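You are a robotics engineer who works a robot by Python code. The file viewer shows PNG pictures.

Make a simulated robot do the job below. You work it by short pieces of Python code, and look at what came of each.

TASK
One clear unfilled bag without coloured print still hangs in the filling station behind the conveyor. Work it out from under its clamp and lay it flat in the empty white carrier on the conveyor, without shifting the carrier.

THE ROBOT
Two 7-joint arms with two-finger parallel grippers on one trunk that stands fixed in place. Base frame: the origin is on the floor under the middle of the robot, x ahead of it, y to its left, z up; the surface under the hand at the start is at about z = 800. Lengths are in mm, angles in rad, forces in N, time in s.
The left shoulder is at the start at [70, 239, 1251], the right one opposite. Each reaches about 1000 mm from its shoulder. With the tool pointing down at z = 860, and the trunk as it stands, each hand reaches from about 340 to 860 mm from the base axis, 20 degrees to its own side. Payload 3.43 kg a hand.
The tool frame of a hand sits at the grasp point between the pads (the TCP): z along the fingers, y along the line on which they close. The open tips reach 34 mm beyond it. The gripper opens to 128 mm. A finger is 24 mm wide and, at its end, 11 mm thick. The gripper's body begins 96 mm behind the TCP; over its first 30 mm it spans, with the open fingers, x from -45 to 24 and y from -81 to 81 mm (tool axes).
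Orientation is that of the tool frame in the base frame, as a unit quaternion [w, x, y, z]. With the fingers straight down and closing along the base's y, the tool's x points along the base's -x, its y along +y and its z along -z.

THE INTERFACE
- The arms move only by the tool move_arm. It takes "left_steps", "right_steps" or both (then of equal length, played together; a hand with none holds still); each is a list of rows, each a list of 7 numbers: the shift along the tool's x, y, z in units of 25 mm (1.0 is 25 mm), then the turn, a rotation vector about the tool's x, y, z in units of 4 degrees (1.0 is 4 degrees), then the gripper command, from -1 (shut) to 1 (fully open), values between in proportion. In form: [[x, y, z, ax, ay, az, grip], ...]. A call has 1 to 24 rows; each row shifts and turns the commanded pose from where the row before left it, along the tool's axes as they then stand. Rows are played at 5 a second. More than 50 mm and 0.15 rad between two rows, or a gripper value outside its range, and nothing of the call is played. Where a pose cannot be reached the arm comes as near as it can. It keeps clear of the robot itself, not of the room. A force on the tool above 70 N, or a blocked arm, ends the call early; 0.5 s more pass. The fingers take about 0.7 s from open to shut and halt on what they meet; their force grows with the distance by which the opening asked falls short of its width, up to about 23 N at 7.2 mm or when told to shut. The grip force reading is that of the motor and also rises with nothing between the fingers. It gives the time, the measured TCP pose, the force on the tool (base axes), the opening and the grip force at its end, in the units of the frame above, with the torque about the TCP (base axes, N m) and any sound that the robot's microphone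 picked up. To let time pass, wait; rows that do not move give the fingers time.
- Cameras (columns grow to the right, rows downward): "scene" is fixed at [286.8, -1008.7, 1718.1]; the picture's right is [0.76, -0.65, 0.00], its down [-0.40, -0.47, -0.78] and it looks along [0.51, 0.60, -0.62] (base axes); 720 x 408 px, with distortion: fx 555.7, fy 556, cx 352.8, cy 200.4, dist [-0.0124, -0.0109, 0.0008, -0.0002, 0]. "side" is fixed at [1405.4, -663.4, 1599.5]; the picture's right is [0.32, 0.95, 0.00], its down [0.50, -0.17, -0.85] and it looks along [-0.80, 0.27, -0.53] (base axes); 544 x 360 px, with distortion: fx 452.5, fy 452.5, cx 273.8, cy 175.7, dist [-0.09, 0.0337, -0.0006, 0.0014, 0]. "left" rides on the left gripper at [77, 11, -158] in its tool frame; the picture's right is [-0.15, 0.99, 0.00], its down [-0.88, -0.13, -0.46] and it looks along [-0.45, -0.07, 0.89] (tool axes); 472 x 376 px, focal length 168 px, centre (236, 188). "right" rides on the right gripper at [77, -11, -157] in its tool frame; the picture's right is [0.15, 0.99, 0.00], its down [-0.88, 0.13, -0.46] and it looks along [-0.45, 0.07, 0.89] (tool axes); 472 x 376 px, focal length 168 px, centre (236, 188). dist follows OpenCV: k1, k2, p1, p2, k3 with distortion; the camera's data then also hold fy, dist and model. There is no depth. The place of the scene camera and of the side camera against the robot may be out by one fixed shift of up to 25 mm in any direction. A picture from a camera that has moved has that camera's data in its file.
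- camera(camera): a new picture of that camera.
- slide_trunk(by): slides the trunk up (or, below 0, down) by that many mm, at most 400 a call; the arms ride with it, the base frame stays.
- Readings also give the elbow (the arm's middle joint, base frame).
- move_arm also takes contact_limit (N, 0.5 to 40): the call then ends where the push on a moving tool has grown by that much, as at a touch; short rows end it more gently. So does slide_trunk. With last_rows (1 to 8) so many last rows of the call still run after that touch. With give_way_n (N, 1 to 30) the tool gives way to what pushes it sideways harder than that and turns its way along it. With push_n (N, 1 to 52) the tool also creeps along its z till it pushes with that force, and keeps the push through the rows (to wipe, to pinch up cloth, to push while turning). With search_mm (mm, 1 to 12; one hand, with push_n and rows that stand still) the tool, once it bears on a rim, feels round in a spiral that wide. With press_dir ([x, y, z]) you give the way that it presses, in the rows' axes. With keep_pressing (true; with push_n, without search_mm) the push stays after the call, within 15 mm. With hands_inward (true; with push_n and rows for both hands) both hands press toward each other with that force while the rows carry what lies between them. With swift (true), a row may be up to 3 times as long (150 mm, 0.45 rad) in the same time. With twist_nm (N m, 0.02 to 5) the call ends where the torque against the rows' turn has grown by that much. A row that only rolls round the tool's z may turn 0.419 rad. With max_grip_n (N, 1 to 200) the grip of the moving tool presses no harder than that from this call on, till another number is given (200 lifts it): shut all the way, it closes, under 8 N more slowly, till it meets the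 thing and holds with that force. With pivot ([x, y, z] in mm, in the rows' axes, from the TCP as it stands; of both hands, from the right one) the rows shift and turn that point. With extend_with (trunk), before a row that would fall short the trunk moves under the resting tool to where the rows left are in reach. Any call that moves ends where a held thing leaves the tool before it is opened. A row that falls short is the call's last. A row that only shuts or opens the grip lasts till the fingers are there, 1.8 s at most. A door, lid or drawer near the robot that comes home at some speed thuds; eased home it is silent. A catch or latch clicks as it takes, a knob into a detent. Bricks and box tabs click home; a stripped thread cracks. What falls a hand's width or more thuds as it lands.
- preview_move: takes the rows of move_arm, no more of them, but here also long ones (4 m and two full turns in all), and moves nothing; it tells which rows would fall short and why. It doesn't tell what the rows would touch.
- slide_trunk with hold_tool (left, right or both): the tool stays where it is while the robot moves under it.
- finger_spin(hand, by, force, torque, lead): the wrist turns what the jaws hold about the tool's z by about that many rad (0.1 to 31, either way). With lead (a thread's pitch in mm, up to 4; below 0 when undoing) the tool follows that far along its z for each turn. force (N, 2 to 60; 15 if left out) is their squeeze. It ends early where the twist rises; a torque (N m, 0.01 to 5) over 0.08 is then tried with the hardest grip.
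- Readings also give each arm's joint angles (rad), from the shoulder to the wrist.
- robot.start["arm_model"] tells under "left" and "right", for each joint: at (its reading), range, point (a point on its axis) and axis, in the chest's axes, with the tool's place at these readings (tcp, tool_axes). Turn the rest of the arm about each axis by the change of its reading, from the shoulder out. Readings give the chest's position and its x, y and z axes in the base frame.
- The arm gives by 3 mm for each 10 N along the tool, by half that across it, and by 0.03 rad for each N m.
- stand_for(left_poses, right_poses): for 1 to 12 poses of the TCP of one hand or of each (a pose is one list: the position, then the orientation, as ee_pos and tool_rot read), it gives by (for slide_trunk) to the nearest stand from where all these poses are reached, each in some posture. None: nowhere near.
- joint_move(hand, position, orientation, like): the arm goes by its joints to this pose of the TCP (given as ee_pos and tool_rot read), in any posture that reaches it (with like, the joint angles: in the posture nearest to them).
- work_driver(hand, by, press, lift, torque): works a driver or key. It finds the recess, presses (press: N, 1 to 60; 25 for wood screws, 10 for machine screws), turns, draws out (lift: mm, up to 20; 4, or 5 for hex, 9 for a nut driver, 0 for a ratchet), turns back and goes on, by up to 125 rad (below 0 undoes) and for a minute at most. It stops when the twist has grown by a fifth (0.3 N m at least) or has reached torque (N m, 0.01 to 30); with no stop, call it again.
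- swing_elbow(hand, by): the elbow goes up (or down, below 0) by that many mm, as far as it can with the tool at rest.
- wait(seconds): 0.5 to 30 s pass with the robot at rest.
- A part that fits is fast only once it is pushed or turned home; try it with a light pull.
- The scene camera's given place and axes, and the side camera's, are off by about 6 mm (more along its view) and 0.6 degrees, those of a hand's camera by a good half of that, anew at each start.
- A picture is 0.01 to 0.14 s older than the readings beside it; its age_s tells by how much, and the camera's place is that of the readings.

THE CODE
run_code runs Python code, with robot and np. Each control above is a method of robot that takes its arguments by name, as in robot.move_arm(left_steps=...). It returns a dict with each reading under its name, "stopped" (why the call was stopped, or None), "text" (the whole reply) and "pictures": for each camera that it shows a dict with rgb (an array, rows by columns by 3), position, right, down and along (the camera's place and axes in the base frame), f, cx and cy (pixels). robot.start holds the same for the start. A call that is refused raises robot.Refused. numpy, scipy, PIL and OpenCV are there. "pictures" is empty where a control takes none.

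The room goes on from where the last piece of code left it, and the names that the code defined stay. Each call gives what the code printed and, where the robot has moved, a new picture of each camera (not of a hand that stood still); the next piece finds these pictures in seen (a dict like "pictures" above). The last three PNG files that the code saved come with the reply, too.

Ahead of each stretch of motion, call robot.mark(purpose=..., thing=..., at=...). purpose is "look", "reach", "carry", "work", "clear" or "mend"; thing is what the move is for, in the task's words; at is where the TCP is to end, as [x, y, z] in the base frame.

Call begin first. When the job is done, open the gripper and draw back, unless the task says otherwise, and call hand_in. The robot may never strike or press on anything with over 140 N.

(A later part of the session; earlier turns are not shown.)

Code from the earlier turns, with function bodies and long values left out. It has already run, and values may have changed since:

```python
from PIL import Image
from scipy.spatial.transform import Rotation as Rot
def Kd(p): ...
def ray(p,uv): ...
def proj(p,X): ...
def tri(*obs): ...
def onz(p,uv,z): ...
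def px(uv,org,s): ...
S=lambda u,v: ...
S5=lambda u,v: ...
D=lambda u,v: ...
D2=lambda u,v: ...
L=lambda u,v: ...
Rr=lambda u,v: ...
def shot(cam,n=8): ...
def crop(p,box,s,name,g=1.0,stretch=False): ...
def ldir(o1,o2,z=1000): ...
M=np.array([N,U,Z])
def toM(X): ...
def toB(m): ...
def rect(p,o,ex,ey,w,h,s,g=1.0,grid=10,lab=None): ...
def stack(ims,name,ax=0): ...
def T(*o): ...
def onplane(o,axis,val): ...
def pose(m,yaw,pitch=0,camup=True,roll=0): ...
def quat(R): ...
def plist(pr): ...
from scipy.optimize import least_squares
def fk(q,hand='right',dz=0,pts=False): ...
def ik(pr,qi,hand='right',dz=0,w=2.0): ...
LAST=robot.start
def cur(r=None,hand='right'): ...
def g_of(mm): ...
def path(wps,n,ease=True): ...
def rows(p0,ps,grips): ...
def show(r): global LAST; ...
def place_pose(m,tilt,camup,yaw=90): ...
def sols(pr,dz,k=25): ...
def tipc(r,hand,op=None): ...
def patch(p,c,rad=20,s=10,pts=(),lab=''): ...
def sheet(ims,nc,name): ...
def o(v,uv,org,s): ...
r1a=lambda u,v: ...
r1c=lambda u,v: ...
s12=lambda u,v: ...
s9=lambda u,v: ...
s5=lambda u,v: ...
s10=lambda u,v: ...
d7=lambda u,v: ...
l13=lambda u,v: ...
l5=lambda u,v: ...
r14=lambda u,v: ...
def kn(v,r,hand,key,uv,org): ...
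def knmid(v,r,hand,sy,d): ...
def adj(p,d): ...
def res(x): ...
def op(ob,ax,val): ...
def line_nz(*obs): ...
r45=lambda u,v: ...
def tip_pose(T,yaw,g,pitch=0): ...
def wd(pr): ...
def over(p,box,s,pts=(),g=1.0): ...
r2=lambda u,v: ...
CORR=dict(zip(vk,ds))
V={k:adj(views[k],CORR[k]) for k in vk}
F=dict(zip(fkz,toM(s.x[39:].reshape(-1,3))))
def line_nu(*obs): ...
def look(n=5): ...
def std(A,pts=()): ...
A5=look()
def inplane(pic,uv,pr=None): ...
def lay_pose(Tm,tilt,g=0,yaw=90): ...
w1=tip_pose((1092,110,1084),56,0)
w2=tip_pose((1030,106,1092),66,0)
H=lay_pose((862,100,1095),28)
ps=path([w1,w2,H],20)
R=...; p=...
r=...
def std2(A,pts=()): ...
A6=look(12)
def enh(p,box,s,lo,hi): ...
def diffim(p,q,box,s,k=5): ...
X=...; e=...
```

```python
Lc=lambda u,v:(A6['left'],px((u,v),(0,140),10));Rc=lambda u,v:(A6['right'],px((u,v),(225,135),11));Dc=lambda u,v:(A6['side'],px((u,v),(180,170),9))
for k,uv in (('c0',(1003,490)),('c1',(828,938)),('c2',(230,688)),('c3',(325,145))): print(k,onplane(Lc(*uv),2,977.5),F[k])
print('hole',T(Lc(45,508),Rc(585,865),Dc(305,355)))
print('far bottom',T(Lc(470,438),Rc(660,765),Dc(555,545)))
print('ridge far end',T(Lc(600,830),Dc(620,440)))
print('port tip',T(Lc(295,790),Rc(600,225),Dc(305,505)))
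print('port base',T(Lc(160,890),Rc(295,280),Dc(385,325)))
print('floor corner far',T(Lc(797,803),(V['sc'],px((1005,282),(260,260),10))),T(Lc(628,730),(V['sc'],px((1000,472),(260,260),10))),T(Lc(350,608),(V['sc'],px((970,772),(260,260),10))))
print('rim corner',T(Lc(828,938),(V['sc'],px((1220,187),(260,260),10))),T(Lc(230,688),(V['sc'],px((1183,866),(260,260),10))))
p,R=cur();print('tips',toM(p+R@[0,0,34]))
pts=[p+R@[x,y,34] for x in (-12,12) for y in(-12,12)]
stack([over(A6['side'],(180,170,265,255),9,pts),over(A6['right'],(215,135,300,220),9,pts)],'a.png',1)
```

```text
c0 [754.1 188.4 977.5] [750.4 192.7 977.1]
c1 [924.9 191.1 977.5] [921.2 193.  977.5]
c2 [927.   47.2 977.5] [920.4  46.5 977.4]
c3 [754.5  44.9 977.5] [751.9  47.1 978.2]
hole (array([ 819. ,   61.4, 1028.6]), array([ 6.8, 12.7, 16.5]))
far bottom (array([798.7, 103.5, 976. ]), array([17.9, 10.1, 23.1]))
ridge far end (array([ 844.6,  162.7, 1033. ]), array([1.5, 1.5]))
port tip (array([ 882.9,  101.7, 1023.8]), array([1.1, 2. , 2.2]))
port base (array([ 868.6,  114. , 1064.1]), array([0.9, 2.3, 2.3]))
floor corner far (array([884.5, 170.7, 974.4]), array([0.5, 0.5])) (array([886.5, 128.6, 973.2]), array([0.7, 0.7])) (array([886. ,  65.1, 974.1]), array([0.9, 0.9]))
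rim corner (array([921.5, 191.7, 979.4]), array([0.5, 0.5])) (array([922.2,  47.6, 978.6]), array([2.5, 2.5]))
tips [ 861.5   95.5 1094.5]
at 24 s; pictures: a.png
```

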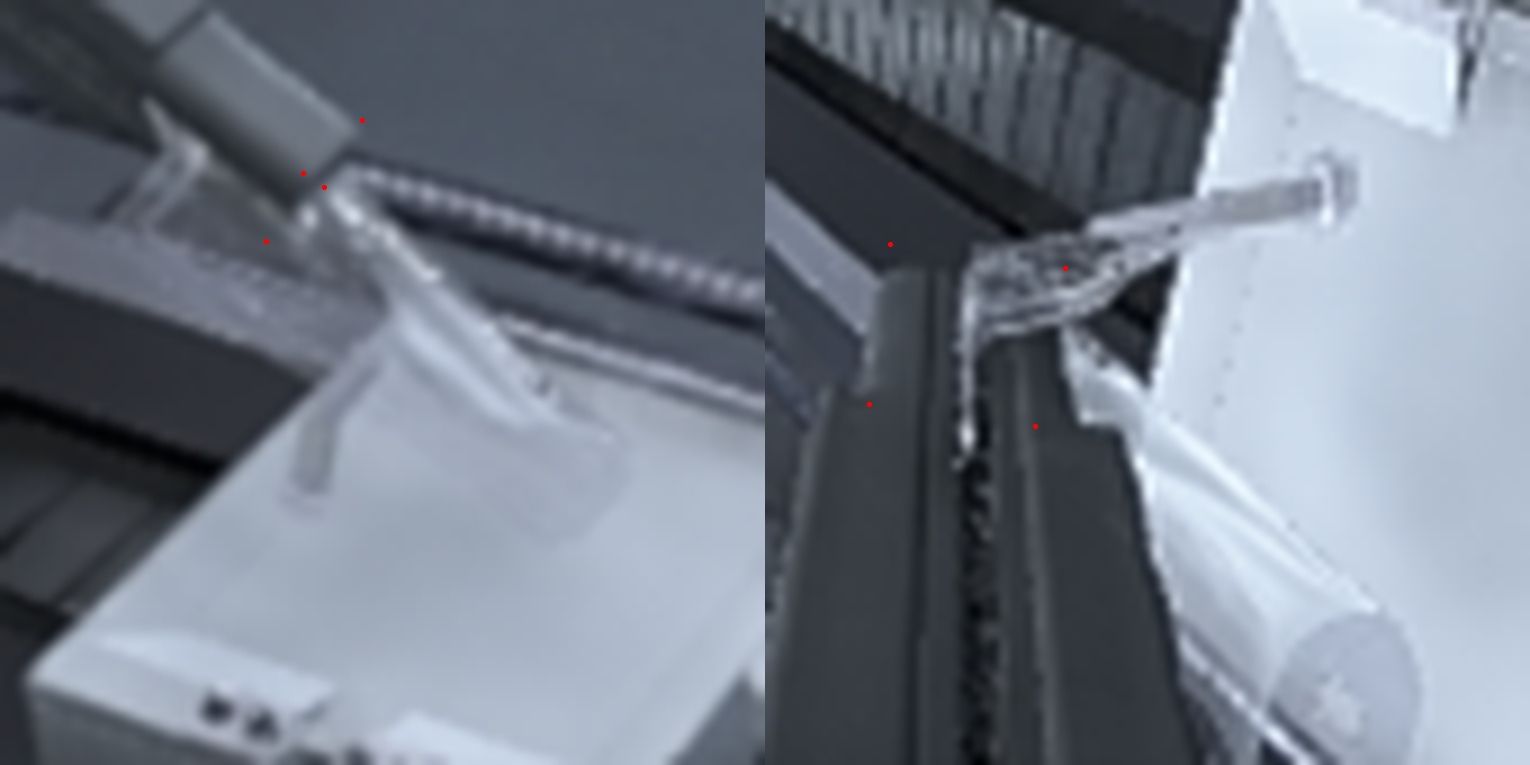

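```python
for nm,a,b in [('hole',(45,508),(585,865)),('farbot1',(490,450),(640,750)),('farbot2',(400,420),(690,830))]:
    X,e=T(Lc(*a),Rc(*b));print(nm,X,e,(proj(A6['side'],toB(X))[0]-[180,170]+.5)*9)
print('far top corner?',T(Dc(555,545),Rc(420,275)),T(Dc(555,545),Rc(400,290)),T(Dc(555,545),Lc(560,700)))
print('near top corner?',T(Dc(105,215),Rc(270,380)))
for z in (1060,1050,1040,1030,1020,1010,1000): 
    X=onplane(Dc(555,545),2,z);print(X,(proj(A6['left'],toB(X))[0]-[0,140]+.5)*10,(proj(A6['right'],toB(X))[0]-[225,135]+.5)*11)
crop(A6['left'],(0,165,80,245),14,'a.png',1.6)
diffim(A6['left'],A5['left'],(0,150,90,250),11,2).save('b.png')
crop(A6['right'],(230,140,310,235),12,'c.png',0.8)
```

```text
hole [ 811.7   61.2 1039. ] [1.1 1.1] [320.5 235.6]
farbot1 [798.2  96.8 991.5] [0.9 0.9] [485.8 404.2]
farbot2 [796.1  81.3 995.7] [2.3 2.3] [434.9 369. ]
far top corner? (array([ 857. ,  151.3, 1009.8]), array([0.9, 0.9])) (array([ 855.7,  151.8, 1011.1]), array([2.9, 2.9])) (array([ 846. ,  138.3, 1001.8]), array([6.6, 6.6]))
near top corner? (array([ 884.8,   60.4, 1096.3]), array([7.3, 7.3]))
[ 912.1  184.  1060. ] [ 519.8 1138.1] [ 106.5 -156.3]
[ 901.4  177.5 1050. ] [ 539.9 1065.1] [174.8 -66.6]
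[ 890.7  171.  1040. ] [559.8 993.2] [240.7  20. ]
[ 879.9  164.5 1030. ] [579.3 922.6] [304.3 103.7]
[ 869.2  158.  1020. ] [598.4 853.1] [365.9 184.6]
[ 858.5  151.5 1010. ] [617.3 784.8] [425.5 262.9]
[ 847.8  145.  1000. ] [635.8 717.6] [483.1 338.7]
at 24 s; pictures: a.png, b.png, c.png
```

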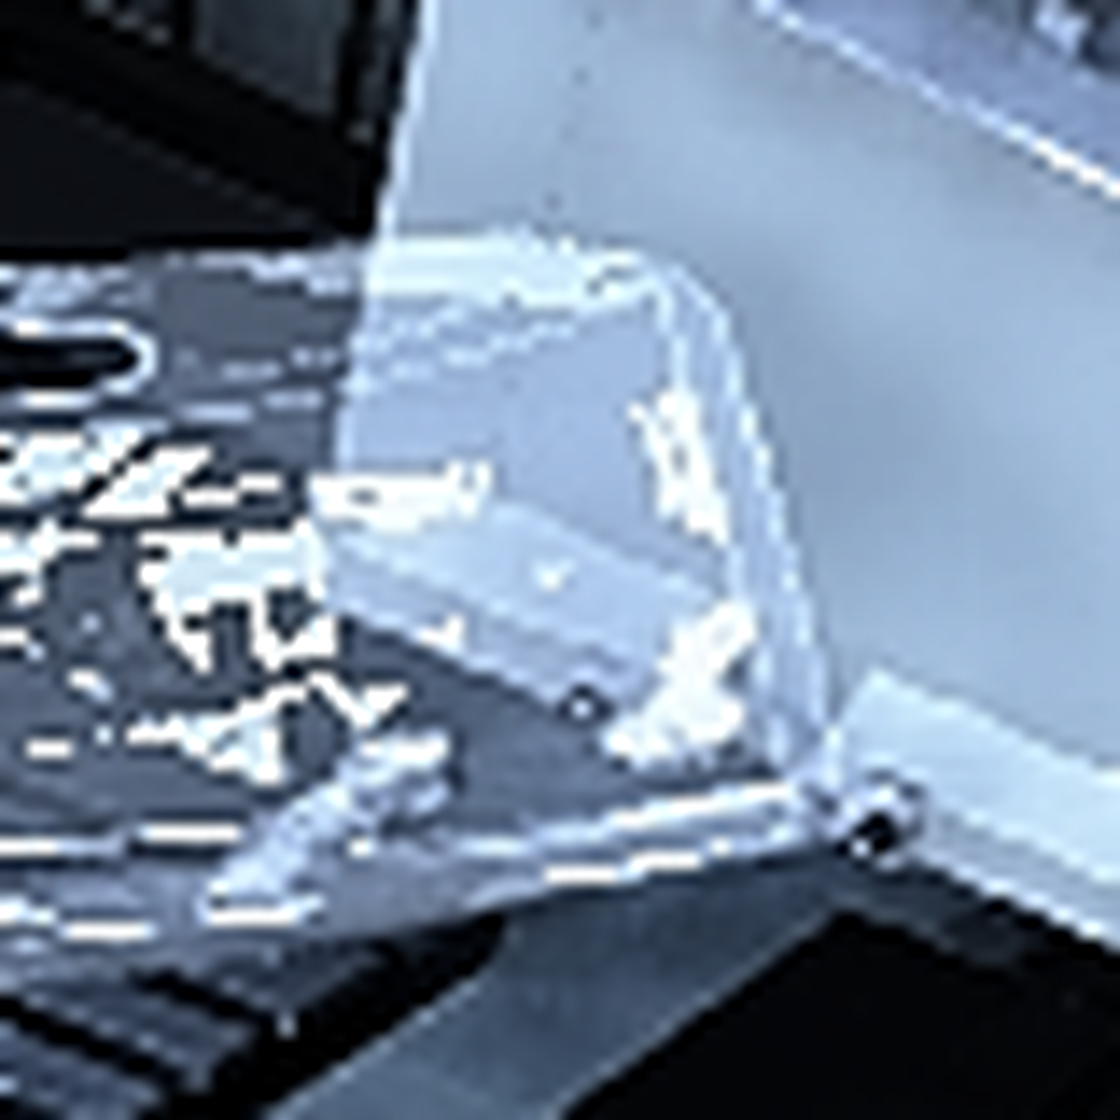

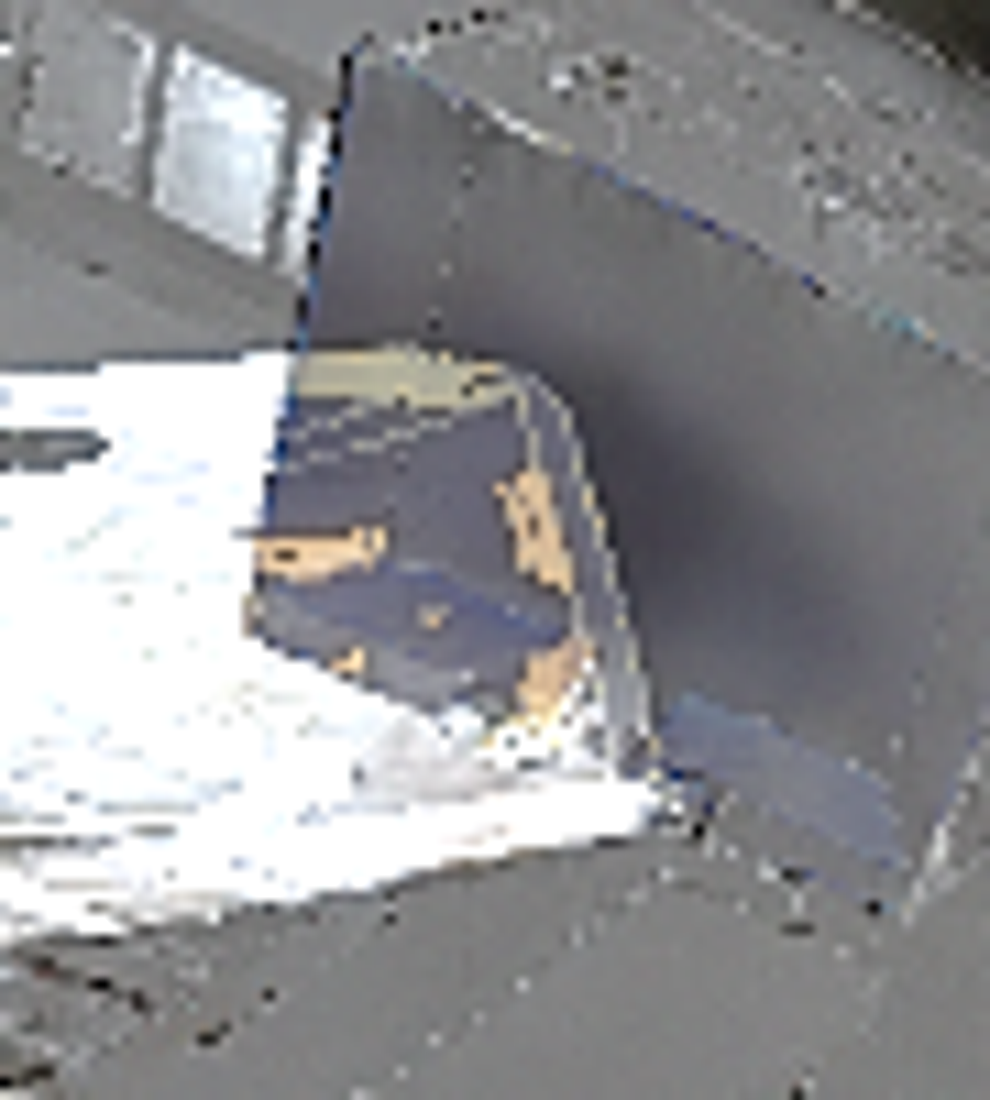

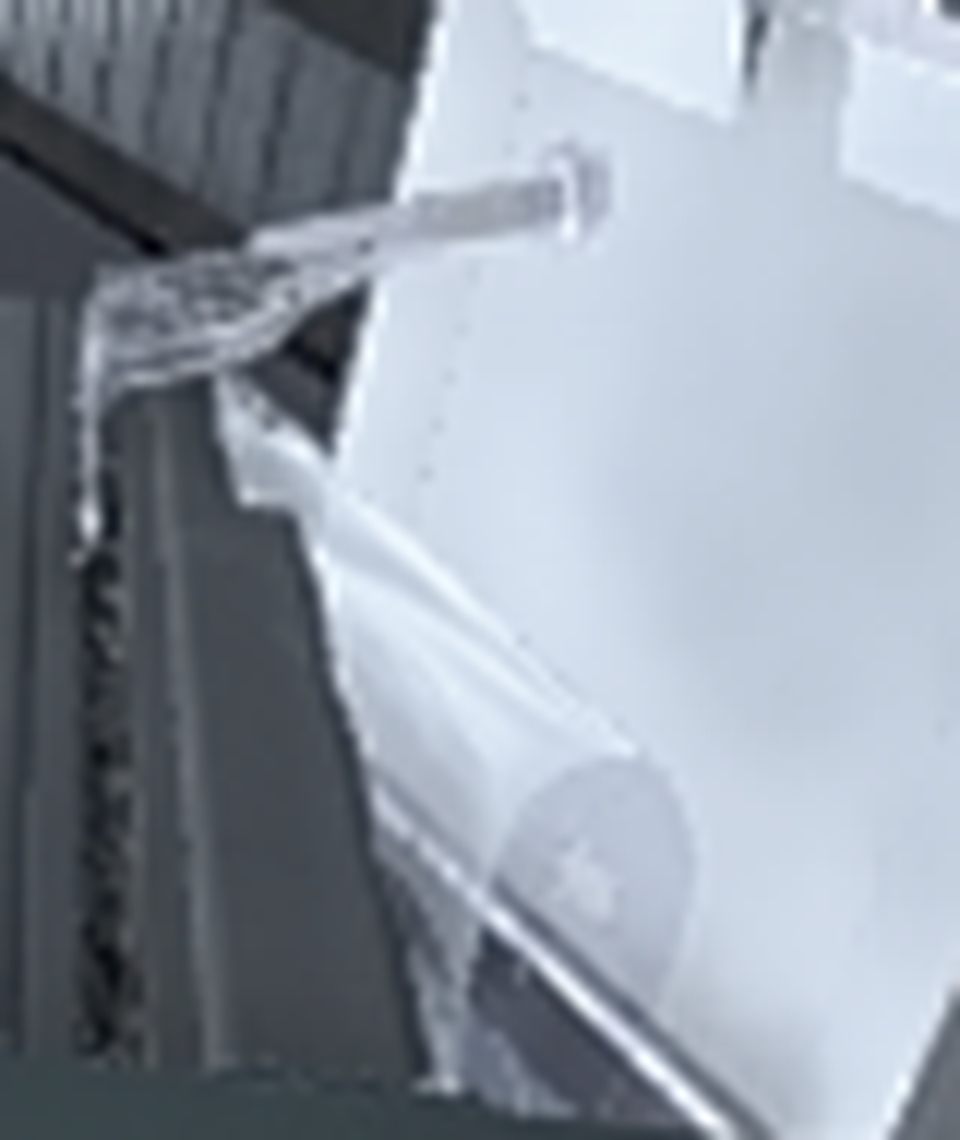

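```python
import time, scipy.sparse as sp
nx,nz=9,9
gx=np.linspace(-101,35,nx);gz=np.linspace(8,136,nz)
REST=np.array([[x,0,z] for x in gx for z in gz]);idx=lambda i,j:i*nz+j
tris=[]
for i in range(nx-1):
    for j in range(nz-1):
        a,b,c,d=idx(i,j),idx(i+1,j),idx(i+1,j+1),idx(i,j+1)
        tris+= [(a,b,c),(a,c,d)] if (i+j)%2 else [(a,b,d),(b,c,d)]
ed={}
for t in tris:
    for k in range(3): ed.setdefault(tuple(sorted((t[k],t[(k+1)%3]))),[]).append(t[(k+2)%3])
E=np.array(list(ed));L0=np.linalg.norm(REST[E[:,0]]-REST[E[:,1]],axis=1);nn=len(REST)
Dm=np.zeros((len(E),nn));Dm[np.arange(len(E)),E[:,0]]=1;Dm[np.arange(len(E)),E[:,1]]=-1
Q=np.zeros((nn,nn));cot=lambda a,b:a@b/np.linalg.norm(np.cross(a,b))
for (a,b),op_ in ed.items():
    if len(op_)<2:continue
    c,d=op_;x0,x1,x2,x3=REST[[a,b,c,d]];e0=x1-x0
    c01,c02,c03,c04=cot(e0,x2-x0),cot(e0,x3-x0),cot(-e0,x2-x1),cot(-e0,x3-x1)
    K=np.array([c03+c04,c01+c02,-c01-c03,-c02-c04]);Q[np.ix_([a,b,c,d],[a,b,c,d])]+=np.outer(K,K)/(17*16)
def wts(x,z):
    i=int(np.clip(np.searchsorted(gx,x)-1,0,nx-2));j=int(np.clip(np.searchsorted(gz,z)-1,0,nz-2));a=(x-gx[i])/17;b=(z-gz[j])/16
    w=np.zeros(nn);w[idx(i,j)]=(1-a)*(1-b);w[idx(i+1,j)]=a*(1-b);w[idx(i,j+1)]=(1-a)*b;w[idx(i+1,j+1)]=a*b;return w
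def hfield(n,u):
    inside=(n>751)&(n<921)&(u>46.5)&(u<193)
    s_=np.max([(765-n)/10,(n-886)/17,(65-u)/14,(u-174)/14],0)
    return np.where(inside,972+6*np.clip(s_,0,1),976)
def sim(X,traj,Lb,mu=0.6,pm=0.0,pw=6,damp=8,floor=True,dt=4e-4):
    # traj: list of (duration, p(machine), R(machine), pinned)
    PP=np.array([[x,0,z] for x in(-pw,pw) for z in (9,28)]);Wp=np.array([wts(a[0],a[2]) for a in PP])
    m=np.full(nn,17408/nn);m[idx(8,4)]+=pm*17408;k=3e8;B=9810*Lb**3*Q;Vv=np.zeros_like(X);X=X.copy();out=[]
    pa=traj[0][1]+PP@traj[0][2].T
    for dur,p,R,pin in traj:
        pb=p+PP@R.T;ns=int(dur/dt)
        for s_ in range(ns):
            d=Dm@X;l=np.sqrt((d*d).sum(1));Fo=-Dm.T@(d*(k*(l-L0)/l)[:,None])-B@X
            if pin: Fo-=Wp.T@(6e8*(Wp@X-(pa+(pb-pa)*(s_+1)/ns)))
            Vv+=dt*Fo/m[:,None];Vv[:,2]-=dt*9810;Vv*=1-damp*dt
            if floor and X[:,2].min()<980:
                if s_%10==0 or 'h' not in locals(): h=hfield(X[:,0],X[:,1])
                dv=np.maximum(np.minimum((h-X[:,2])/dt,20)-Vv[:,2],0);Vv[:,2]+=dv
                vt=np.sqrt(Vv[:,0]**2+Vv[:,1]**2)+1e-9;Vv[:,:2]*=np.maximum(1-mu*dv/vt,0)[:,None]
            X+=dt*Vv
        pa=pb;out.append(X.copy())
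    return out
def mp(pr): return toM(pr[0]),M@pr[1]
keys={'fartop':(35,136),'ridge':(3,136),'farbot':(-97,130),'hole':(-87,72),'nearbot':(-97,12),'portbase':(22,72),'neartop':(35,8)}
def rep(X): 
    d=wts(35,72)@X-wts(18,72)@X
    return ' '.join('%s%s'%(k,(wts(*v)@X).round().astype(int).tolist()) for k,v in keys.items())+' portdir%s'%np.round(d/np.linalg.norm(d),2).tolist()
carry=[w1]+path([w1,w2,cur()],10)
tr=[(0.1,*mp(a),True) for a in carry]+[(0.7,*mp(carry[-1]),True)]
Xi=tr[0][1]+REST@tr[0][2].T
HS={}
t0=time.time()
for Lb,pm,pw in [(40,0,6),(55,0,6),(70,0,6),(55,0.2,6),(55,0.2,2),(70,0.3,2)]:
    HS[(Lb,pm,pw)]=sim(Xi,tr,Lb,pm=pm,pw=pw,floor=False)[-1];print(Lb,pm,pw,rep(HS[(Lb,pm,pw)]))
print(time.time()-t0)
```

```text
40 0 6 fartop[911, 147, 1013] ridge[881, 139, 1004] farbot[797, 94, 975] hole[791, 82, 1032] nearbot[773, 53, 1082] portbase[886, 120, 1068] neartop[896, 73, 1109] portdir[0.95, 0.18, 0.25]
55 0 6 fartop[908, 152, 1014] ridge[877, 147, 1007] farbot[785, 116, 983] hole[785, 94, 1037] nearbot[771, 55, 1082] portbase[886, 120, 1067] neartop[896, 73, 1109] portdir[0.98, 0.09, 0.18]
70 0 6 fartop[905, 159, 1018] ridge[873, 156, 1013] farbot[779, 132, 992] hole[782, 102, 1042] nearbot[770, 59, 1083] portbase[886, 122, 1068] neartop[896, 73, 1108] portdir[0.99, 0.04, 0.12]
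55 0.2 6 fartop[906, 140, 1006] ridge[874, 138, 1001] farbot[778, 116, 987] hole[781, 97, 1043] nearbot[768, 61, 1090] portbase[886, 115, 1063] neartop[896, 73, 1108] portdir[0.99, 0.02, 0.1]
55 0.2 2 fartop[914, 144, 1012] ridge[884, 139, 1004] farbot[794, 108, 975] hole[790, 88, 1030] nearbot[774, 52, 1076] portbase[889, 117, 1066] neartop[895, 76, 1114] portdir[0.96, 0.11, 0.25]
70 0.3 2 fartop[909, 152, 1015] ridge[878, 149, 1008] farbot[785, 123, 983] hole[786, 96, 1035] nearbot[772, 55, 1077] portbase[887, 119, 1067] neartop[896, 75, 1113] portdir[0.98, 0.06, 0.18]
1.4865667819976807
at 24 s; pictures: none, as the robot has not moved
```

```python
wc=wts(35,72)+(wts(35,72)-wts(18,72))*(12/17);wt=wts(35,72)+(wts(35,72)-wts(18,72))*(28/17)
def sim(X,traj,Lb,mu=0.6,pm=0.0,pw=6,damp=8,floor=True,dt=3e-4,k=5e8):
    PP=np.array([[x,0,z] for x in(-pw,pw) for z in (9,32)]);Wp=np.array([wts(a[0],a[2]) for a in PP])
    m=np.full(nn,17408/nn);B=9810*Lb**3*Q;Vv=np.zeros_like(X);X=X.copy();out=[]
    pa=traj[0][1]+PP@traj[0][2].T;G=np.zeros_like(X);G[:,2]=-9810*pm*17408*wc;w2_=wt@wt
    for dur,p,R,pin in traj:
        pb=p+PP@R.T;ns=int(dur/dt)
        for s_ in range(ns):
            d=Dm@X;l=np.sqrt((d*d).sum(1));Fo=G-Dm.T@(d*(k*(l-L0)/l)[:,None])-B@X
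            if pin: Fo-=Wp.T@(6e8*(Wp@X-(pa+(pb-pa)*(s_+1)/ns)))
            Vv+=dt*Fo/m[:,None];Vv[:,2]-=dt*9810;Vv*=1-damp*dt
            if floor:
                if s_%10==0: h=hfield(X[:,0],X[:,1])
                xt=wt@X
                if xt[2]<978:
                    vt=wt@Vv;dv=max(min((978-xt[2])/dt,20)-vt[2],0);sp_=np.hypot(vt[0],vt[1])+1e-9
                    Vv+=np.outer(wt/w2_,np.r_[-vt[:2]*min(1,mu*dv/sp_),dv])
                dv=np.maximum(np.minimum((h-X[:,2])/dt,20)-Vv[:,2],0);Vv[:,2]+=dv
                vt=np.sqrt(Vv[:,0]**2+Vv[:,1]**2)+1e-9;Vv[:,:2]*=np.maximum(1-mu*dv/vt,0)[:,None]
            X+=dt*Vv
        pa=pb;out.append(X.copy())
    return out
OBS={'fartop':(857,151,1010),'ridge':(845,163,1033),'farbot':(798,97,991),'hole':(812,61,1039),'portbase':(869,114,1064),'neartop':(885,60,1096)}
def err(X): return np.sqrt(np.mean([np.sum((wts(*keys[k])@X-v)**2) for k,v in OBS.items()]+[np.sum((wt@X-(883,102,1024))**2)]))
HS={};t0=time.time()
for Lb in (20,28,35,45):
  for pm in (0.1,0.3,0.6):
    for pw in (1,6):
        X=sim(Xi,tr,Lb,pm=pm,pw=pw,floor=False)[-1];HS[(Lb,pm,pw)]=X;print(Lb,pm,pw,'err %.0f'%err(X),rep(X))
print(time.time()-t0)
```

```text
20 0.1 1 err 51 fartop[896, 102, 995] ridge[900, 131, 1007] farbot[837, 114, 962] hole[832, 76, 1007] nearbot[840, 23, 1036] portbase[869, 96, 1054] neartop[835, 63, 1090] portdir[-0.66, -0.42, -0.62]
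20 0.1 6 err 30 fartop[882, 136, 999] ridge[865, 158, 1014] farbot[826, 117, 970] hole[839, 79, 1013] nearbot[852, 27, 1042] portbase[877, 109, 1058] neartop[894, 69, 1103] portdir[0.54, -0.69, -0.48]
20 0.3 1 err 34 fartop[893, 139, 1002] ridge[878, 161, 1018] farbot[838, 110, 963] hole[841, 73, 1008] nearbot[844, 21, 1040] portbase[872, 107, 1054] neartop[882, 60, 1087] portdir[-0.18, -0.62, -0.76]
20 0.3 6 err 51 fartop[886, 79, 1001] ridge[897, 104, 1007] farbot[825, 128, 974] hole[811, 96, 1020] nearbot[830, 41, 1033] portbase[880, 83, 1063] neartop[890, 66, 1093] portdir[-0.1, 0.76, -0.64]
20 0.6 1 err 41 fartop[869, 148, 1001] ridge[895, 152, 1017] farbot[855, 94, 959] hole[829, 74, 1008] nearbot[821, 25, 1039] portbase[861, 111, 1054] neartop[844, 58, 1086] portdir[-0.1, -0.62, -0.78]
20 0.6 6 err 29 fartop[883, 145, 1003] ridge[868, 166, 1021] farbot[833, 118, 969] hole[841, 79, 1012] nearbot[848, 26, 1041] portbase[871, 110, 1057] neartop[890, 65, 1098] portdir[0.35, -0.7, -0.63]
28 0.1 1 err 36 fartop[903, 150, 1011] ridge[874, 161, 1016] farbot[828, 106, 965] hole[831, 71, 1011] nearbot[834, 20, 1045] portbase[885, 115, 1063] neartop[895, 73, 1111] portdir[0.83, -0.49, -0.29]
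28 0.1 6 err 37 fartop[903, 155, 1014] ridge[874, 144, 1006] farbot[804, 80, 975] hole[797, 71, 1033] nearbot[773, 52, 1085] portbase[885, 121, 1067] neartop[896, 72, 1107] portdir[1.0, -0.09, -0.02]
28 0.3 1 err 28 fartop[892, 150, 1007] ridge[868, 166, 1020] farbot[826, 113, 967] hole[831, 75, 1012] nearbot[837, 23, 1042] portbase[878, 112, 1057] neartop[890, 64, 1099] portdir[0.37, -0.66, -0.65]
28 0.3 6 err 27 fartop[889, 152, 1008] ridge[866, 168, 1022] farbot[820, 122, 972] hole[828, 82, 1015] nearbot[836, 28, 1042] portbase[879, 115, 1060] neartop[894, 67, 1101] portdir[0.48, -0.64, -0.6]
28 0.6 1 err 31 fartop[892, 152, 1007] ridge[871, 169, 1023] farbot[827, 120, 968] hole[831, 80, 1011] nearbot[834, 26, 1038] portbase[875, 111, 1055] neartop[856, 56, 1081] portdir[0.05, -0.61, -0.79]
28 0.6 6 err 26 fartop[887, 152, 1007] ridge[865, 168, 1023] farbot[820, 123, 972] hole[828, 82, 1014] nearbot[836, 28, 1041] portbase[877, 114, 1059] neartop[892, 66, 1099] portdir[0.34, -0.67, -0.66]
35 0.1 1 err 56 fartop[929, 140, 1024] ridge[903, 129, 1008] farbot[820, 95, 964] hole[804, 83, 1019] nearbot[781, 47, 1062] portbase[891, 119, 1073] neartop[892, 81, 1121] portdir[0.83, 0.3, 0.48]
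35 0.1 6 err 45 fartop[910, 135, 1007] ridge[880, 125, 1000] farbot[787, 94, 982] hole[784, 89, 1041] nearbot[767, 64, 1092] portbase[886, 118, 1066] neartop[896, 73, 1108] portdir[0.97, 0.14, 0.18]
35 0.3 1 err 29 fartop[897, 157, 1013] ridge[868, 166, 1020] farbot[816, 113, 969] hole[820, 76, 1015] nearbot[821, 24, 1047] portbase[882, 116, 1062] neartop[895, 69, 1104] portdir[0.7, -0.52, -0.49]
35 0.3 6 err 28 fartop[894, 160, 1014] ridge[866, 170, 1025] farbot[811, 124, 976] hole[816, 84, 1018] nearbot[816, 31, 1047] portbase[881, 118, 1063] neartop[895, 69, 1103] portdir[0.67, -0.52, -0.53]
35 0.6 1 err 24 fartop[890, 155, 1009] ridge[865, 168, 1022] farbot[811, 120, 973] hole[818, 81, 1016] nearbot[821, 27, 1045] portbase[877, 114, 1057] neartop[891, 63, 1096] portdir[0.39, -0.62, -0.69]
35 0.6 6 err 26 fartop[891, 156, 1011] ridge[866, 170, 1025] farbot[809, 127, 977] hole[816, 86, 1018] nearbot[818, 31, 1045] portbase[879, 116, 1061] neartop[894, 67, 1100] portdir[0.48, -0.6, -0.63]
45 0.1 1 err 54 fartop[925, 152, 1028] ridge[899, 142, 1012] farbot[820, 104, 965] hole[805, 85, 1018] nearbot[783, 46, 1059] portbase[890, 123, 1075] neartop[891, 81, 1123] portdir[0.83, 0.28, 0.49]
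45 0.1 6 err 45 fartop[908, 136, 1007] ridge[877, 130, 1001] farbot[780, 110, 987] hole[781, 98, 1044] nearbot[767, 66, 1093] portbase[886, 118, 1066] neartop[896, 73, 1109] portdir[0.98, 0.1, 0.16]
45 0.3 1 err 47 fartop[918, 141, 1014] ridge[887, 139, 1005] farbot[797, 108, 974] hole[792, 89, 1029] nearbot[773, 54, 1075] portbase[890, 115, 1067] neartop[894, 78, 1118] portdir[0.97, 0.01, 0.24]
45 0.3 6 err 46 fartop[904, 125, 1000] ridge[872, 125, 998] farbot[772, 116, 993] hole[777, 104, 1051] nearbot[765, 70, 1099] portbase[886, 111, 1061] neartop[896, 73, 1109] portdir[1.0, -0.03, 0.05]
45 0.6 1 err 27 fartop[894, 159, 1013] ridge[865, 167, 1021] farbot[793, 124, 981] hole[800, 86, 1026] nearbot[796, 34, 1058] portbase[881, 116, 1061] neartop[895, 68, 1101] portdir[0.71, -0.48, -0.51]
45 0.6 6 err 30 fartop[896, 158, 1014] ridge[867, 168, 1023] farbot[791, 130, 985] hole[796, 91, 1029] nearbot[790, 41, 1063] portbase[882, 117, 1062] neartop[895, 69, 1103] portdir[0.74, -0.48, -0.47]
7.563672780990601
at 24 s; pictures: none, as the robot has not moved
```

```python
def bagtr(traj,par):
    a,ox,oz=np.radians(par[0]),par[1],par[2]
    Ry=Rot.from_rotvec([0,-a,0]).as_matrix();c=np.array([0,0,22.])
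    return [(d,p+R@(c-Ry@c),R@Ry,pin) for d,p,R,pin in traj]
import inspect
def sim2(X,traj,par,mu=0.6,damp=8,floor=True,dt=3e-4,k=5e8):
    ang,ox,oz,Lb,pm,pw=par
    Ry=Rot.from_rotvec([0,-np.radians(ang),0]).as_matrix();c=np.array([0,0,22.]);off=np.array([ox,0,oz])
    PP=np.array([[x,0,z] for x in(-pw,pw) for z in (12,32)]);PB=(PP-c-off)@Ry+c;Wp=np.array([wts(a[0],a[2]) for a in PB])
    if X is None: X=traj[0][1]+((REST-c)@Ry.T+c+off)@traj[0][2].T
    m=np.full(nn,17408/nn);B=9810*Lb**3*Q;Vv=np.zeros_like(X);X=X.copy();out=[]
    pa=traj[0][1]+PP@traj[0][2].T;G=np.zeros_like(X);G[:,2]=-9810*pm*17408*wc;w2_=wt@wt
    for dur,p,R,pin in traj:
        pb=p+PP@R.T;ns=int(dur/dt)
        for s_ in range(ns):
            d=Dm@X;l=np.sqrt((d*d).sum(1));Fo=G-Dm.T@(d*(k*(l-L0)/l)[:,None])-B@X
            if pin: Fo-=Wp.T@(6e8*(Wp@X-(pa+(pb-pa)*(s_+1)/ns)))
            Vv+=dt*Fo/m[:,None];Vv[:,2]-=dt*9810;Vv*=1-damp*dt
            if floor:
                if s_%10==0: h=hfield(X[:,0],X[:,1])
                xt=wt@X
                if xt[2]<978:
                    vt=wt@Vv;dv=max(min((978-xt[2])/dt,20)-vt[2],0);sp_=np.hypot(vt[0],vt[1])+1e-9
                    Vv+=np.outer(wt/w2_,np.r_[-vt[:2]*min(1,mu*dv/sp_),dv])
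                dv=np.maximum(np.minimum((h-X[:,2])/dt,20)-Vv[:,2],0);Vv[:,2]+=dv
                vt=np.sqrt(Vv[:,0]**2+Vv[:,1]**2)+1e-9;Vv[:,:2]*=np.maximum(1-mu*dv/vt,0)[:,None]
            X+=dt*Vv
        pa=pb;out.append(X.copy())
    return out
def rs(x):
    X=sim2(None,tr,list(x)+[6],floor=False)[-1]
    return np.r_[np.concatenate([(wts(*keys[k])@X-v)*(0.4 if k in('ridge','neartop') else 1) for k,v in OBS.items()]),wt@X-(883,102,1024),x[1]*0.7,x[2]*0.7]
for x0 in ([12,0,0,35,0.5],[15,2,-3,42,0.8]):
    s=least_squares(rs,x0,diff_step=None,x_scale=[3,3,3,5,0.1],jac=lambda x:np.array([(rs(x+d)-rs(x-d))/(2*d.sum()) for d in np.diag([1,1,1,1.5,0.04])]).T,max_nfev=7)
    X=sim2(None,tr,list(s.x)+[6],floor=False)[-1];print(np.round(s.x,2).tolist(),err(X),rep(X),wt@X)
```

```text
[20.83, 4.83, -7.11, 38.1, 1.84] 11.964987459194846 fartop[856, 157, 1016] ridge[830, 161, 1034] farbot[788, 99, 991] hole[810, 63, 1032] nearbot[831, 13, 1059] portbase[865, 113, 1063] neartop[902, 72, 1095] portdir[0.52, -0.4, -0.75] [ 887.4   95.5 1030.5]
[20.58, 4.28, -6.71, 37.72, 1.95] 11.799644258564513 fartop[856, 157, 1015] ridge[831, 161, 1033] farbot[791, 99, 988] hole[814, 63, 1029] nearbot[836, 13, 1056] portbase[865, 113, 1062] neartop[901, 72, 1095] portdir[0.52, -0.42, -0.75] [ 887.2   94.9 1030.3]
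at 24 s; pictures: none, as the robot has not moved
```

```python
import os;print(os.cpu_count())
def lp(Tm,tilt,yaw,roll=0,g=0):
    p,R=place_pose(Tm,tilt,True,yaw);R=R@Rot.from_rotvec([0,0,-np.radians(roll)]).as_matrix();return p-R@[0,g/2,34],R
MODS=[(20.7,4.5,-7,38,1.85,6),(20,4,-7,35,0.8,3),(17,3,-5,32,1.0,6)]
HX=[sim2(None,tr,m_,floor=False)[-1] for m_ in MODS];print([round(err(x)) for x in HX])
def flat(X):
    c=X.mean(0);a=wts(35,72)@X-wts(-101,72)@X;b=wts(-33,136)@X-wts(-33,8)@X
    return 'c%s ang %.0f len %.0f wid %.0f zmax %.0f tip%s'%(c[:2].round().tolist(),np.degrees(np.arctan2(a[1],a[0])),np.linalg.norm(a),np.linalg.norm(b),X[:,2].max(),(wt@X).round().tolist())
def trial(wp,verbose=False,mus=(0.4,1.0),start=None,HX_=None):
    wps=[start or cur()]+[lp(*a) for a in wp];ps=path(wps,16,False)
    tj=[(0.01,*mp(wps[0]),True)]+[(0.12,*mp(a),True) for a in ps]+[(0.2,*mp(ps[-1]),True),(0.4,*mp(ps[-1]),False)]
    for m_,X in zip(MODS,HX_ or HX):
        for mu in mus:
            o_=sim2(X,tj,m_,mu=mu);print('  ',m_[3:],mu,flat(o_[-1]))
            if verbose and m_==MODS[0] and mu==mus[-1]:
                for a,Y in list(zip(tj,o_))[::2]: print('      ',(a[1]+a[2]@[0,0,34]).round().tolist(),rep(Y))
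for wp in ([((860,86,988),30,70)],
           [((835,165,1082),20,75,10),((870,95,1030),22,70,15),((860,86,988),28,70,0)],
           [((825,140,1090),8,72,40),((860,95,1035),15,70,35),((875,86,1005),22,70,20),((860,86,988),28,70,0)]):
    print(wp);trial(wp,True)
```

```text
990] hole[810, 63, 1031] nearbot[831, 13, 1059] portbase[865, 113, 1063] neartop[902, 72, 1095] portdir[0.52, -0.41, -0.75]
       [861.0, 94.0, 1081.0] fartop[858, 156, 1002] ridge[833, 161, 1020] farbot[788, 101, 978] hole[811, 65, 1018] nearbot[831, 14, 1045] portbase[866, 111, 1049] neartop[900, 69, 1082] portdir[0.52, -0.42, -0.74]
       [861.0, 93.0, 1068.0] fartop[859, 150, 985] ridge[834, 158, 1004] farbot[782, 103, 977] hole[788, 69, 1020] nearbot[802, 17, 1048] portbase[866, 108, 1035] neartop[900, 68, 1070] portdir[0.54, -0.45, -0.71]
       [861.0, 92.0, 1055.0] fartop[860, 149, 972] ridge[837, 159, 992] farbot[780, 105, 975] hole[779, 77, 1015] nearbot[796, 21, 1032] portbase[866, 107, 1022] neartop[898, 64, 1056] portdir[0.51, -0.47, -0.72]
       [861.0, 91.0, 1041.0] fartop[860, 149, 972] ridge[840, 165, 987] farbot[778, 107, 975] hole[771, 88, 1015] nearbot[783, 29, 1025] portbase[866, 110, 1011] neartop[896, 61, 1041] portdir[0.48, -0.4, -0.78]
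       [861.0, 90.0, 1028.0] fartop[860, 149, 972] ridge[845, 167, 977] farbot[772, 111, 975] hole[768, 100, 1014] nearbot[773, 39, 1020] portbase[871, 115, 1006] neartop[897, 61, 1033] portdir[0.41, -0.55, -0.73]
       [860.0, 89.0, 1015.0] fartop[860, 149, 972] ridge[846, 169, 977] farbot[768, 115, 976] hole[767, 105, 1018] nearbot[768, 44, 1021] portbase[872, 118, 1005] neartop[896, 60, 1019] portdir[0.41, -0.61, -0.68]
       [860.0, 87.0, 1001.0] fartop[860, 149, 972] ridge[847, 170, 980] farbot[761, 124, 978] hole[768, 105, 1018] nearbot[767, 45, 1013] portbase[874, 116, 1007] neartop[895, 59, 1010] portdir[0.39, -0.55, -0.74]
       [860.0, 86.0, 988.0] fartop[860, 150, 972] ridge[848, 167, 979] farbot[757, 133, 981] hole[768, 101, 1003] nearbot[766, 43, 994] portbase[872, 111, 1005] neartop[894, 56, 998] portdir[0.49, -0.43, -0.76]
       [860.0, 86.0, 988.0] fartop[873, 160, 972] ridge[841, 164, 972] farbot[742, 170, 979] hole[745, 111, 976] nearbot[728, 53, 976] portbase[852, 98, 972] neartop[858, 34, 980] portdir[0.99, -0.11, 0.0]
   (35, 0.8, 3) 0.4 c[822.0, 110.0] ang 4 len 135 wid 128 zmax 978 tip[917.0, 116.0, 975.0]
   (35, 0.8, 3) 1.0 c[804.0, 90.0] ang 5 len 136 wid 128 zmax 979 tip[901.0, 99.0, 972.0]
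   (32, 1.0, 6) 0.4 c[825.0, 115.0] ang 0 len 135 wid 127 zmax 979 tip[921.0, 115.0, 978.0]
   (32, 1.0, 6) 1.0 c[802.0, 94.0] ang -2 len 136 wid 128 zmax 978 tip[899.0, 92.0, 972.0]
[((835, 165, 1082), 20, 75, 10), ((870, 95, 1030), 22, 70, 15), ((860, 86, 988), 28, 70, 0)]
   (38, 1.85, 6) 0.4 c[825.0, 112.0] ang 1 len 136 wid 128 zmax 979 tip[920.0, 114.0, 978.0]
   (38, 1.85, 6) 1.0 c[804.0, 110.0] ang -6 len 135 wid 128 zmax 979 tip[899.0, 100.0, 972.0]
       [861.0, 95.0, 1094.0] fartop[856, 157, 1016] ridge[831, 161, 1034] farbot[788, 99, 990] hole[810, 63, 1031] nearbot[831, 13, 1059] portbase[865, 113, 1063] neartop[902, 72, 1095] portdir[0.52, -0.41, -0.75]
       [844.0, 138.0, 1092.0] fartop[847, 200, 1015] ridge[822, 207, 1032] farbot[784, 148, 981] hole[800, 110, 1023] nearbot[816, 58, 1050] portbase[850, 155, 1061] neartop[882, 111, 1094] portdir[0.48, -0.46, -0.74]
       [835.0, 161.0, 1087.0] fartop[844, 220, 1006] ridge[819, 230, 1023] farbot[768, 177, 981] hole[778, 138, 1023] nearbot[793, 86, 1051] portbase[844, 177, 1055] neartop[872, 132, 1090] portdir[0.47, -0.52, -0.71]
       [837.0, 162.0, 1077.0] fartop[852, 216, 995] ridge[829, 229, 1011] farbot[766, 181, 980] hole[759, 152, 1028] nearbot[758, 102, 1061] portbase[848, 176, 1046] neartop[871, 131, 1084] portdir[0.45, -0.59, -0.67]
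       [852.0, 132.0, 1059.0] fartop[866, 189, 978] ridge[844, 203, 996] farbot[766, 179, 980] hole[770, 137, 1014] nearbot[778, 77, 1020] portbase[863, 148, 1028] neartop[885, 100, 1064] portdir[0.43, -0.57, -0.7]
       [868.0, 101.0, 1038.0] fartop[883, 174, 972] ridge[861, 184, 993] farbot[770, 162, 973] hole[790, 109, 987] nearbot[794, 49, 995] portbase[879, 123, 1013] neartop[897, 67, 1038] portdir[0.3, -0.46, -0.83]
       [870.0, 92.0, 1020.0] fartop[890, 174, 973] ridge[861, 179, 985] farbot[766, 153, 973] hole[789, 99, 975] nearbot[790, 39, 987] portbase[882, 121, 1009] neartop[902, 61, 1021] portdir[0.29, -0.49, -0.82]
       [868.0, 88.0, 1003.0] fartop[893, 173, 975] ridge[861, 176, 978] farbot[763, 158, 975] hole[781, 102, 973] nearbot[779, 42, 982] portbase[879, 119, 1006] neartop[902, 60, 1013] portdir[0.44, -0.45, -0.78]
       [860.0, 86.0, 988.0] fartop[890, 171, 973] ridge[858, 175, 975] farbot[758, 166, 977] hole[770, 109, 975] nearbot[763, 51, 992] portbase[872, 114, 998] neartop[894, 57, 1000] portdir[0.74, -0.35, -0.58]
       [860.0, 86.0, 988.0] fartop[879, 166, 972] ridge[847, 170, 972] farbot[747, 174, 976] hole[751, 116, 978] nearbot[735, 57, 977] portbase[859, 104, 972] neartop[865, 39, 978] portdir[0.99, -0.1, 0.0]
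   (35, 0.8, 3) 0.4 c[824.0, 113.0] ang 1 len 135 wid 128 zmax 979 tip[920.0, 114.0, 978.0]
   (35, 0.8, 3) 1.0 c[824.0, 107.0] ang -4 len 135 wid 126 zmax 1002 tip[918.0, 101.0, 976.0]
   (32, 1.0, 6) 0.4 c[826.0, 116.0] ang -1 len 136 wid 127 zmax 978 tip[921.0, 114.0, 978.0]
   (32, 1.0, 6) 1.0 c[812.0, 113.0] ang -6 len 136 wid 127 zmax 987 tip[906.0, 105.0, 972.0]
[((825, 140, 1090), 8, 72, 40), ((860, 95, 1035), 15, 70, 35), ((875, 86, 1005), 22, 70, 20), ((860, 86, 988), 28, 70, 0)]
   (38, 1.85, 6) 0.4 c[825.0, 112.0] ang 2 len 136 wid 128 zmax 978 tip[920.0, 115.0, 978.0]
   (38, 1.85, 6) 1.0 c[799.0, 111.0] ang -11 len 135 wid 128 zmax 979 tip[892.0, 94.0, 972.0]
       [861.0, 95.0, 1094.0] fartop[856, 157, 1016] ridge[831, 161, 1034] farbot[788, 99, 990] hole[810, 63, 1031] nearbot[831, 13, 1059] portbase[865, 113, 1063] neartop[902, 72, 1095] portdir[0.52, -0.41, -0.75]
       [836.0, 123.0, 1096.0] fartop[843, 185, 1018] ridge[817, 192, 1034] farbot[780, 135, 981] hole[796, 96, 1022] nearbot[812, 44, 1049] portbase[844, 141, 1065] neartop[874, 97, 1100] portdir[0.49, -0.49, -0.72]
       [826.0, 136.0, 1095.0] fartop[845, 197, 1019] ridge[819, 207, 1033] farbot[766, 160, 981] hole[779, 117, 1019] nearbot[786, 61, 1043] portbase[838, 154, 1067] neartop[861, 108, 1104] portdir[0.44, -0.57, -0.7]
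       [824.0, 140.0, 1093.0] fartop[852, 199, 1018] ridge[826, 212, 1031] farbot[767, 172, 979] hole[779, 127, 1012] nearbot[784, 70, 1031] portbase[839, 158, 1067] neartop[856, 110, 1104] portdir[0.37, -0.63, -0.68]
       [832.0, 130.0, 1078.0] fartop[862, 185, 1002] ridge[839, 202, 1016] farbot[765, 175, 979] hole[763, 134, 1013] nearbot[768, 74, 1019] portbase[848, 147, 1052] neartop[862, 99, 1091] portdir[0.34, -0.67, -0.66]
       [863.0, 93.0, 1030.0] fartop[881, 167, 972] ridge[855, 176, 988] farbot[768, 166, 974] hole[783, 111, 986] nearbot[784, 50, 984] portbase[875, 117, 1011] neartop[890, 60, 1039] portdir[0.3, -0.53, -0.8]
       [875.0, 86.0, 1009.0] fartop[888, 169, 973] ridge[858, 173, 982] farbot[763, 149, 975] hole[787, 95, 975] nearbot[790, 35, 980] portbase[882, 118, 1008] neartop[906, 58, 1008] portdir[0.17, -0.59, -0.79]
       [873.0, 85.0, 996.0] fartop[892, 167, 974] ridge[861, 172, 980] farbot[763, 156, 975] hole[782, 100, 974] nearbot[780, 41, 986] portbase[880, 115, 1006] neartop[907, 59, 1007] portdir[0.27, -0.55, -0.79]
       [860.0, 86.0, 988.0] fartop[892, 166, 974] ridge[860, 173, 975] farbot[760, 168, 977] hole[771, 110, 976] nearbot[763, 52, 992] portbase[870, 113, 1001] neartop[894, 56, 1000] portdir[0.6, -0.49, -0.64]
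       [860.0, 86.0, 988.0] fartop[878, 162, 972] ridge[846, 168, 972] farbot[747, 180, 976] hole[746, 121, 977] nearbot[725, 64, 977] portbase[853, 101, 972] neartop[854, 36, 979] portdir[0.98, -0.18, 0.0]
   (35, 0.8, 3) 0.4 c[824.0, 112.0] ang 1 len 136 wid 128 zmax 979 tip[920.0, 115.0, 978.0]
   (35, 0.8, 3) 1.0 c[811.0, 100.0] ang -6 len 136 wid 126 zmax 998 tip[906.0, 91.0, 972.0]
   (32, 1.0, 6) 0.4 c[826.0, 116.0] ang -1 len 136 wid 127 zmax 978 tip[921.0, 114.0, 978.0]
   (32, 1.0, 6) 1.0 c[810.0, 112.0] ang -9 len 136 wid 128 zmax 978 tip[903.0, 100.0, 972.0]
at 24 s; pictures: none, as the robot has not moved
```

```python
print(os.cpu_count(),len(os.sched_getaffinity(0)))
t0=time.time()
for wp in ([((842,160,1080),24,78,0),((892,100,1028),24,74,0),((862,90,988),28,70,0)],
           [((850,150,1080),24,80,0),((897,102,1035),24,76,0),((864,90,988),28,72,0)],
           [((850,150,1080),20,80,0),((900,100,1015),20,76,0),((864,90,987),24,72,0)],
           [((880,130,1070),24,82,0),((897,104,1035),24,78,0),((864,90,988),28,72,0)]):
    print(wp);trial(wp,False,mus=(0.3,0.6,1.0))
print(time.time()-t0)
```

```text
2 2
[((842, 160, 1080), 24, 78, 0), ((892, 100, 1028), 24, 74, 0), ((862, 90, 988), 28, 70, 0)]
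   (38, 1.85, 6) 0.3 c[825.0, 115.0] ang 3 len 135 wid 128 zmax 979 tip[920.0, 120.0, 978.0]
   (38, 1.85, 6) 0.6 c[826.0, 116.0] ang 2 len 136 wid 128 zmax 979 tip[921.0, 120.0, 978.0]
   (38, 1.85, 6) 1.0 c[824.0, 115.0] ang 3 len 135 wid 128 zmax 979 tip[919.0, 120.0, 978.0]
   (35, 0.8, 3) 0.3 c[825.0, 116.0] ang 2 len 136 wid 127 zmax 979 tip[921.0, 119.0, 978.0]
   (35, 0.8, 3) 0.6 c[826.0, 117.0] ang 0 len 136 wid 127 zmax 978 tip[922.0, 118.0, 978.0]
   (35, 0.8, 3) 1.0 c[826.0, 116.0] ang 1 len 136 wid 128 zmax 978 tip[922.0, 118.0, 978.0]
   (32, 1.0, 6) 0.3 c[827.0, 120.0] ang -0 len 136 wid 127 zmax 977 tip[923.0, 119.0, 978.0]
   (32, 1.0, 6) 0.6 c[828.0, 120.0] ang -1 len 136 wid 127 zmax 977 tip[923.0, 119.0, 978.0]
   (32, 1.0, 6) 1.0 c[828.0, 118.0] ang 1 len 136 wid 127 zmax 977 tip[923.0, 120.0, 978.0]
[((850, 150, 1080), 24, 80, 0), ((897, 102, 1035), 24, 76, 0), ((864, 90, 988), 28, 72, 0)]
   (38, 1.85, 6) 0.3 c[826.0, 114.0] ang 5 len 136 wid 128 zmax 978 tip[921.0, 123.0, 978.0]
   (38, 1.85, 6) 0.6 c[827.0, 115.0] ang 4 len 136 wid 128 zmax 978 tip[922.0, 122.0, 978.0]
   (38, 1.85, 6) 1.0 c[827.0, 115.0] ang 4 len 136 wid 128 zmax 978 tip[922.0, 121.0, 978.0]
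   (35, 0.8, 3) 0.3 c[827.0, 114.0] ang 4 len 136 wid 127 zmax 978 tip[922.0, 122.0, 978.0]
   (35, 0.8, 3) 0.6 c[828.0, 116.0] ang 3 len 136 wid 127 zmax 978 tip[923.0, 120.0, 978.0]
   (35, 0.8, 3) 1.0 c[830.0, 113.0] ang 4 len 136 wid 128 zmax 978 tip[925.0, 119.0, 978.0]
   (32, 1.0, 6) 0.3 c[829.0, 119.0] ang 2 len 136 wid 127 zmax 977 tip[924.0, 122.0, 978.0]
   (32, 1.0, 6) 0.6 c[829.0, 119.0] ang 1 len 136 wid 127 zmax 977 tip[925.0, 121.0, 978.0]
   (32, 1.0, 6) 1.0 c[832.0, 116.0] ang 1 len 134 wid 126 zmax 999 tip[926.0, 119.0, 978.0]
[((850, 150, 1080), 20, 80, 0), ((900, 100, 1015), 20, 76, 0), ((864, 90, 987), 24, 72, 0)]
   (38, 1.85, 6) 0.3 c[826.0, 115.0] ang 5 len 136 wid 128 zmax 978 tip[921.0, 123.0, 978.0]
   (38, 1.85, 6) 0.6 c[826.0, 115.0] ang 5 len 136 wid 128 zmax 978 tip[921.0, 123.0, 978.0]
   (38, 1.85, 6) 1.0 c[823.0, 112.0] ang 10 len 135 wid 128 zmax 979 tip[916.0, 129.0, 975.0]
   (35, 0.8, 3) 0.3 c[827.0, 115.0] ang 4 len 136 wid 127 zmax 978 tip[922.0, 122.0, 978.0]
   (35, 0.8, 3) 0.6 c[828.0, 116.0] ang 3 len 136 wid 128 zmax 978 tip[923.0, 121.0, 978.0]
   (35, 0.8, 3) 1.0 c[827.0, 116.0] ang 4 len 136 wid 128 zmax 978 tip[923.0, 122.0, 978.0]
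   (32, 1.0, 6) 0.3 c[829.0, 119.0] ang 1 len 136 wid 127 zmax 977 tip[924.0, 122.0, 978.0]
   (32, 1.0, 6) 0.6 c[829.0, 120.0] ang 1 len 136 wid 127 zmax 977 tip[925.0, 121.0, 978.0]
   (32, 1.0, 6) 1.0 c[829.0, 123.0] ang 0 len 136 wid 127 zmax 978 tip[924.0, 123.0, 978.0]
[((880, 130, 1070), 24, 82, 0), ((897, 104, 1035), 24, 78, 0), ((864, 90, 988), 28, 72, 0)]
   (38, 1.85, 6) 0.3 c[826.0, 114.0] ang 5 len 136 wid 128 zmax 978 tip[921.0, 123.0, 978.0]
   (38, 1.85, 6) 0.6 c[827.0, 115.0] ang 5 len 136 wid 128 zmax 978 tip[922.0, 122.0, 978.0]
   (38, 1.85, 6) 1.0 c[827.0, 115.0] ang 4 len 136 wid 128 zmax 978 tip[923.0, 122.0, 978.0]
   (35, 0.8, 3) 0.3 c[827.0, 115.0] ang 4 len 136 wid 127 zmax 978 tip[922.0, 122.0, 978.0]
   (35, 0.8, 3) 0.6 c[828.0, 116.0] ang 3 len 136 wid 127 zmax 978 tip[923.0, 120.0, 978.0]
   (35, 0.8, 3) 1.0 c[844.0, 75.0] ang 27 len 136 wid 128 zmax 982 tip[929.0, 118.0, 978.0]
   (32, 1.0, 6) 0.3 c[829.0, 119.0] ang 2 len 136 wid 127 zmax 977 tip[924.0, 121.0, 978.0]
   (32, 1.0, 6) 0.6 c[829.0, 119.0] ang 1 len 136 wid 127 zmax 977 tip[924.0, 121.0, 978.0]
   (32, 1.0, 6) 1.0 c[833.0, 116.0] ang -1 len 135 wid 124 zmax 995 tip[928.0, 116.0, 978.0]
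23.90903615951538
at 24 s; pictures: none, as the robot has not moved
```

```python
wa=lp((842,160,1080),24,78);wb=lp((892,100,1028),24,74)
ps=path([cur(),wa,wb],16)
print(robot.preview_move(right_steps=rows(cur(),ps+[lp((862,90,988),28,70),lp((855,70,985),50,70,0,14)],0))['text'])
robot.mark(purpose="carry",thing="clear bag into the white carrier",at=[float(a) for a in wb[0]])
r=robot.move_arm(right_steps=rows(cur(),ps,0));show(r)
def look4(n=8):
    A=look(n);A['left']=adj(shot('left',n),CORR['l0']);return A
def std3(A,pts=()):
    over(A['left'],(0,140,120,260),9,pts,1.4).save('a.png')
    over(A['side'],(165,170,295,290),9,pts,1.1).save('b.png')
    over(A['right'],(170,90,350,250),7,pts,1.3).save('c.png')
A7=look4();R7=LAST;std3(A7)
```

```text
every row is in reach
t 28.7 stopped None | TCP(n,u,z) [ 882.9   72.9 1040.1] yaw 74.2 pitch -23.8 F(n,u,z) [0.6 0.2 0. ] Tq [-0.03, 0.01, 0.02] open 1.8 gf 23.4
   q [2.059, 1.449, -2.107, 1.525, -0.67, 0.571, 0.618] elbow [ 570.1 -366.8 1153.2] chest [4.6, -1.9, 1132.3]
at 29 s; pictures: scene, right, side, a.png, b.png, c.png
```

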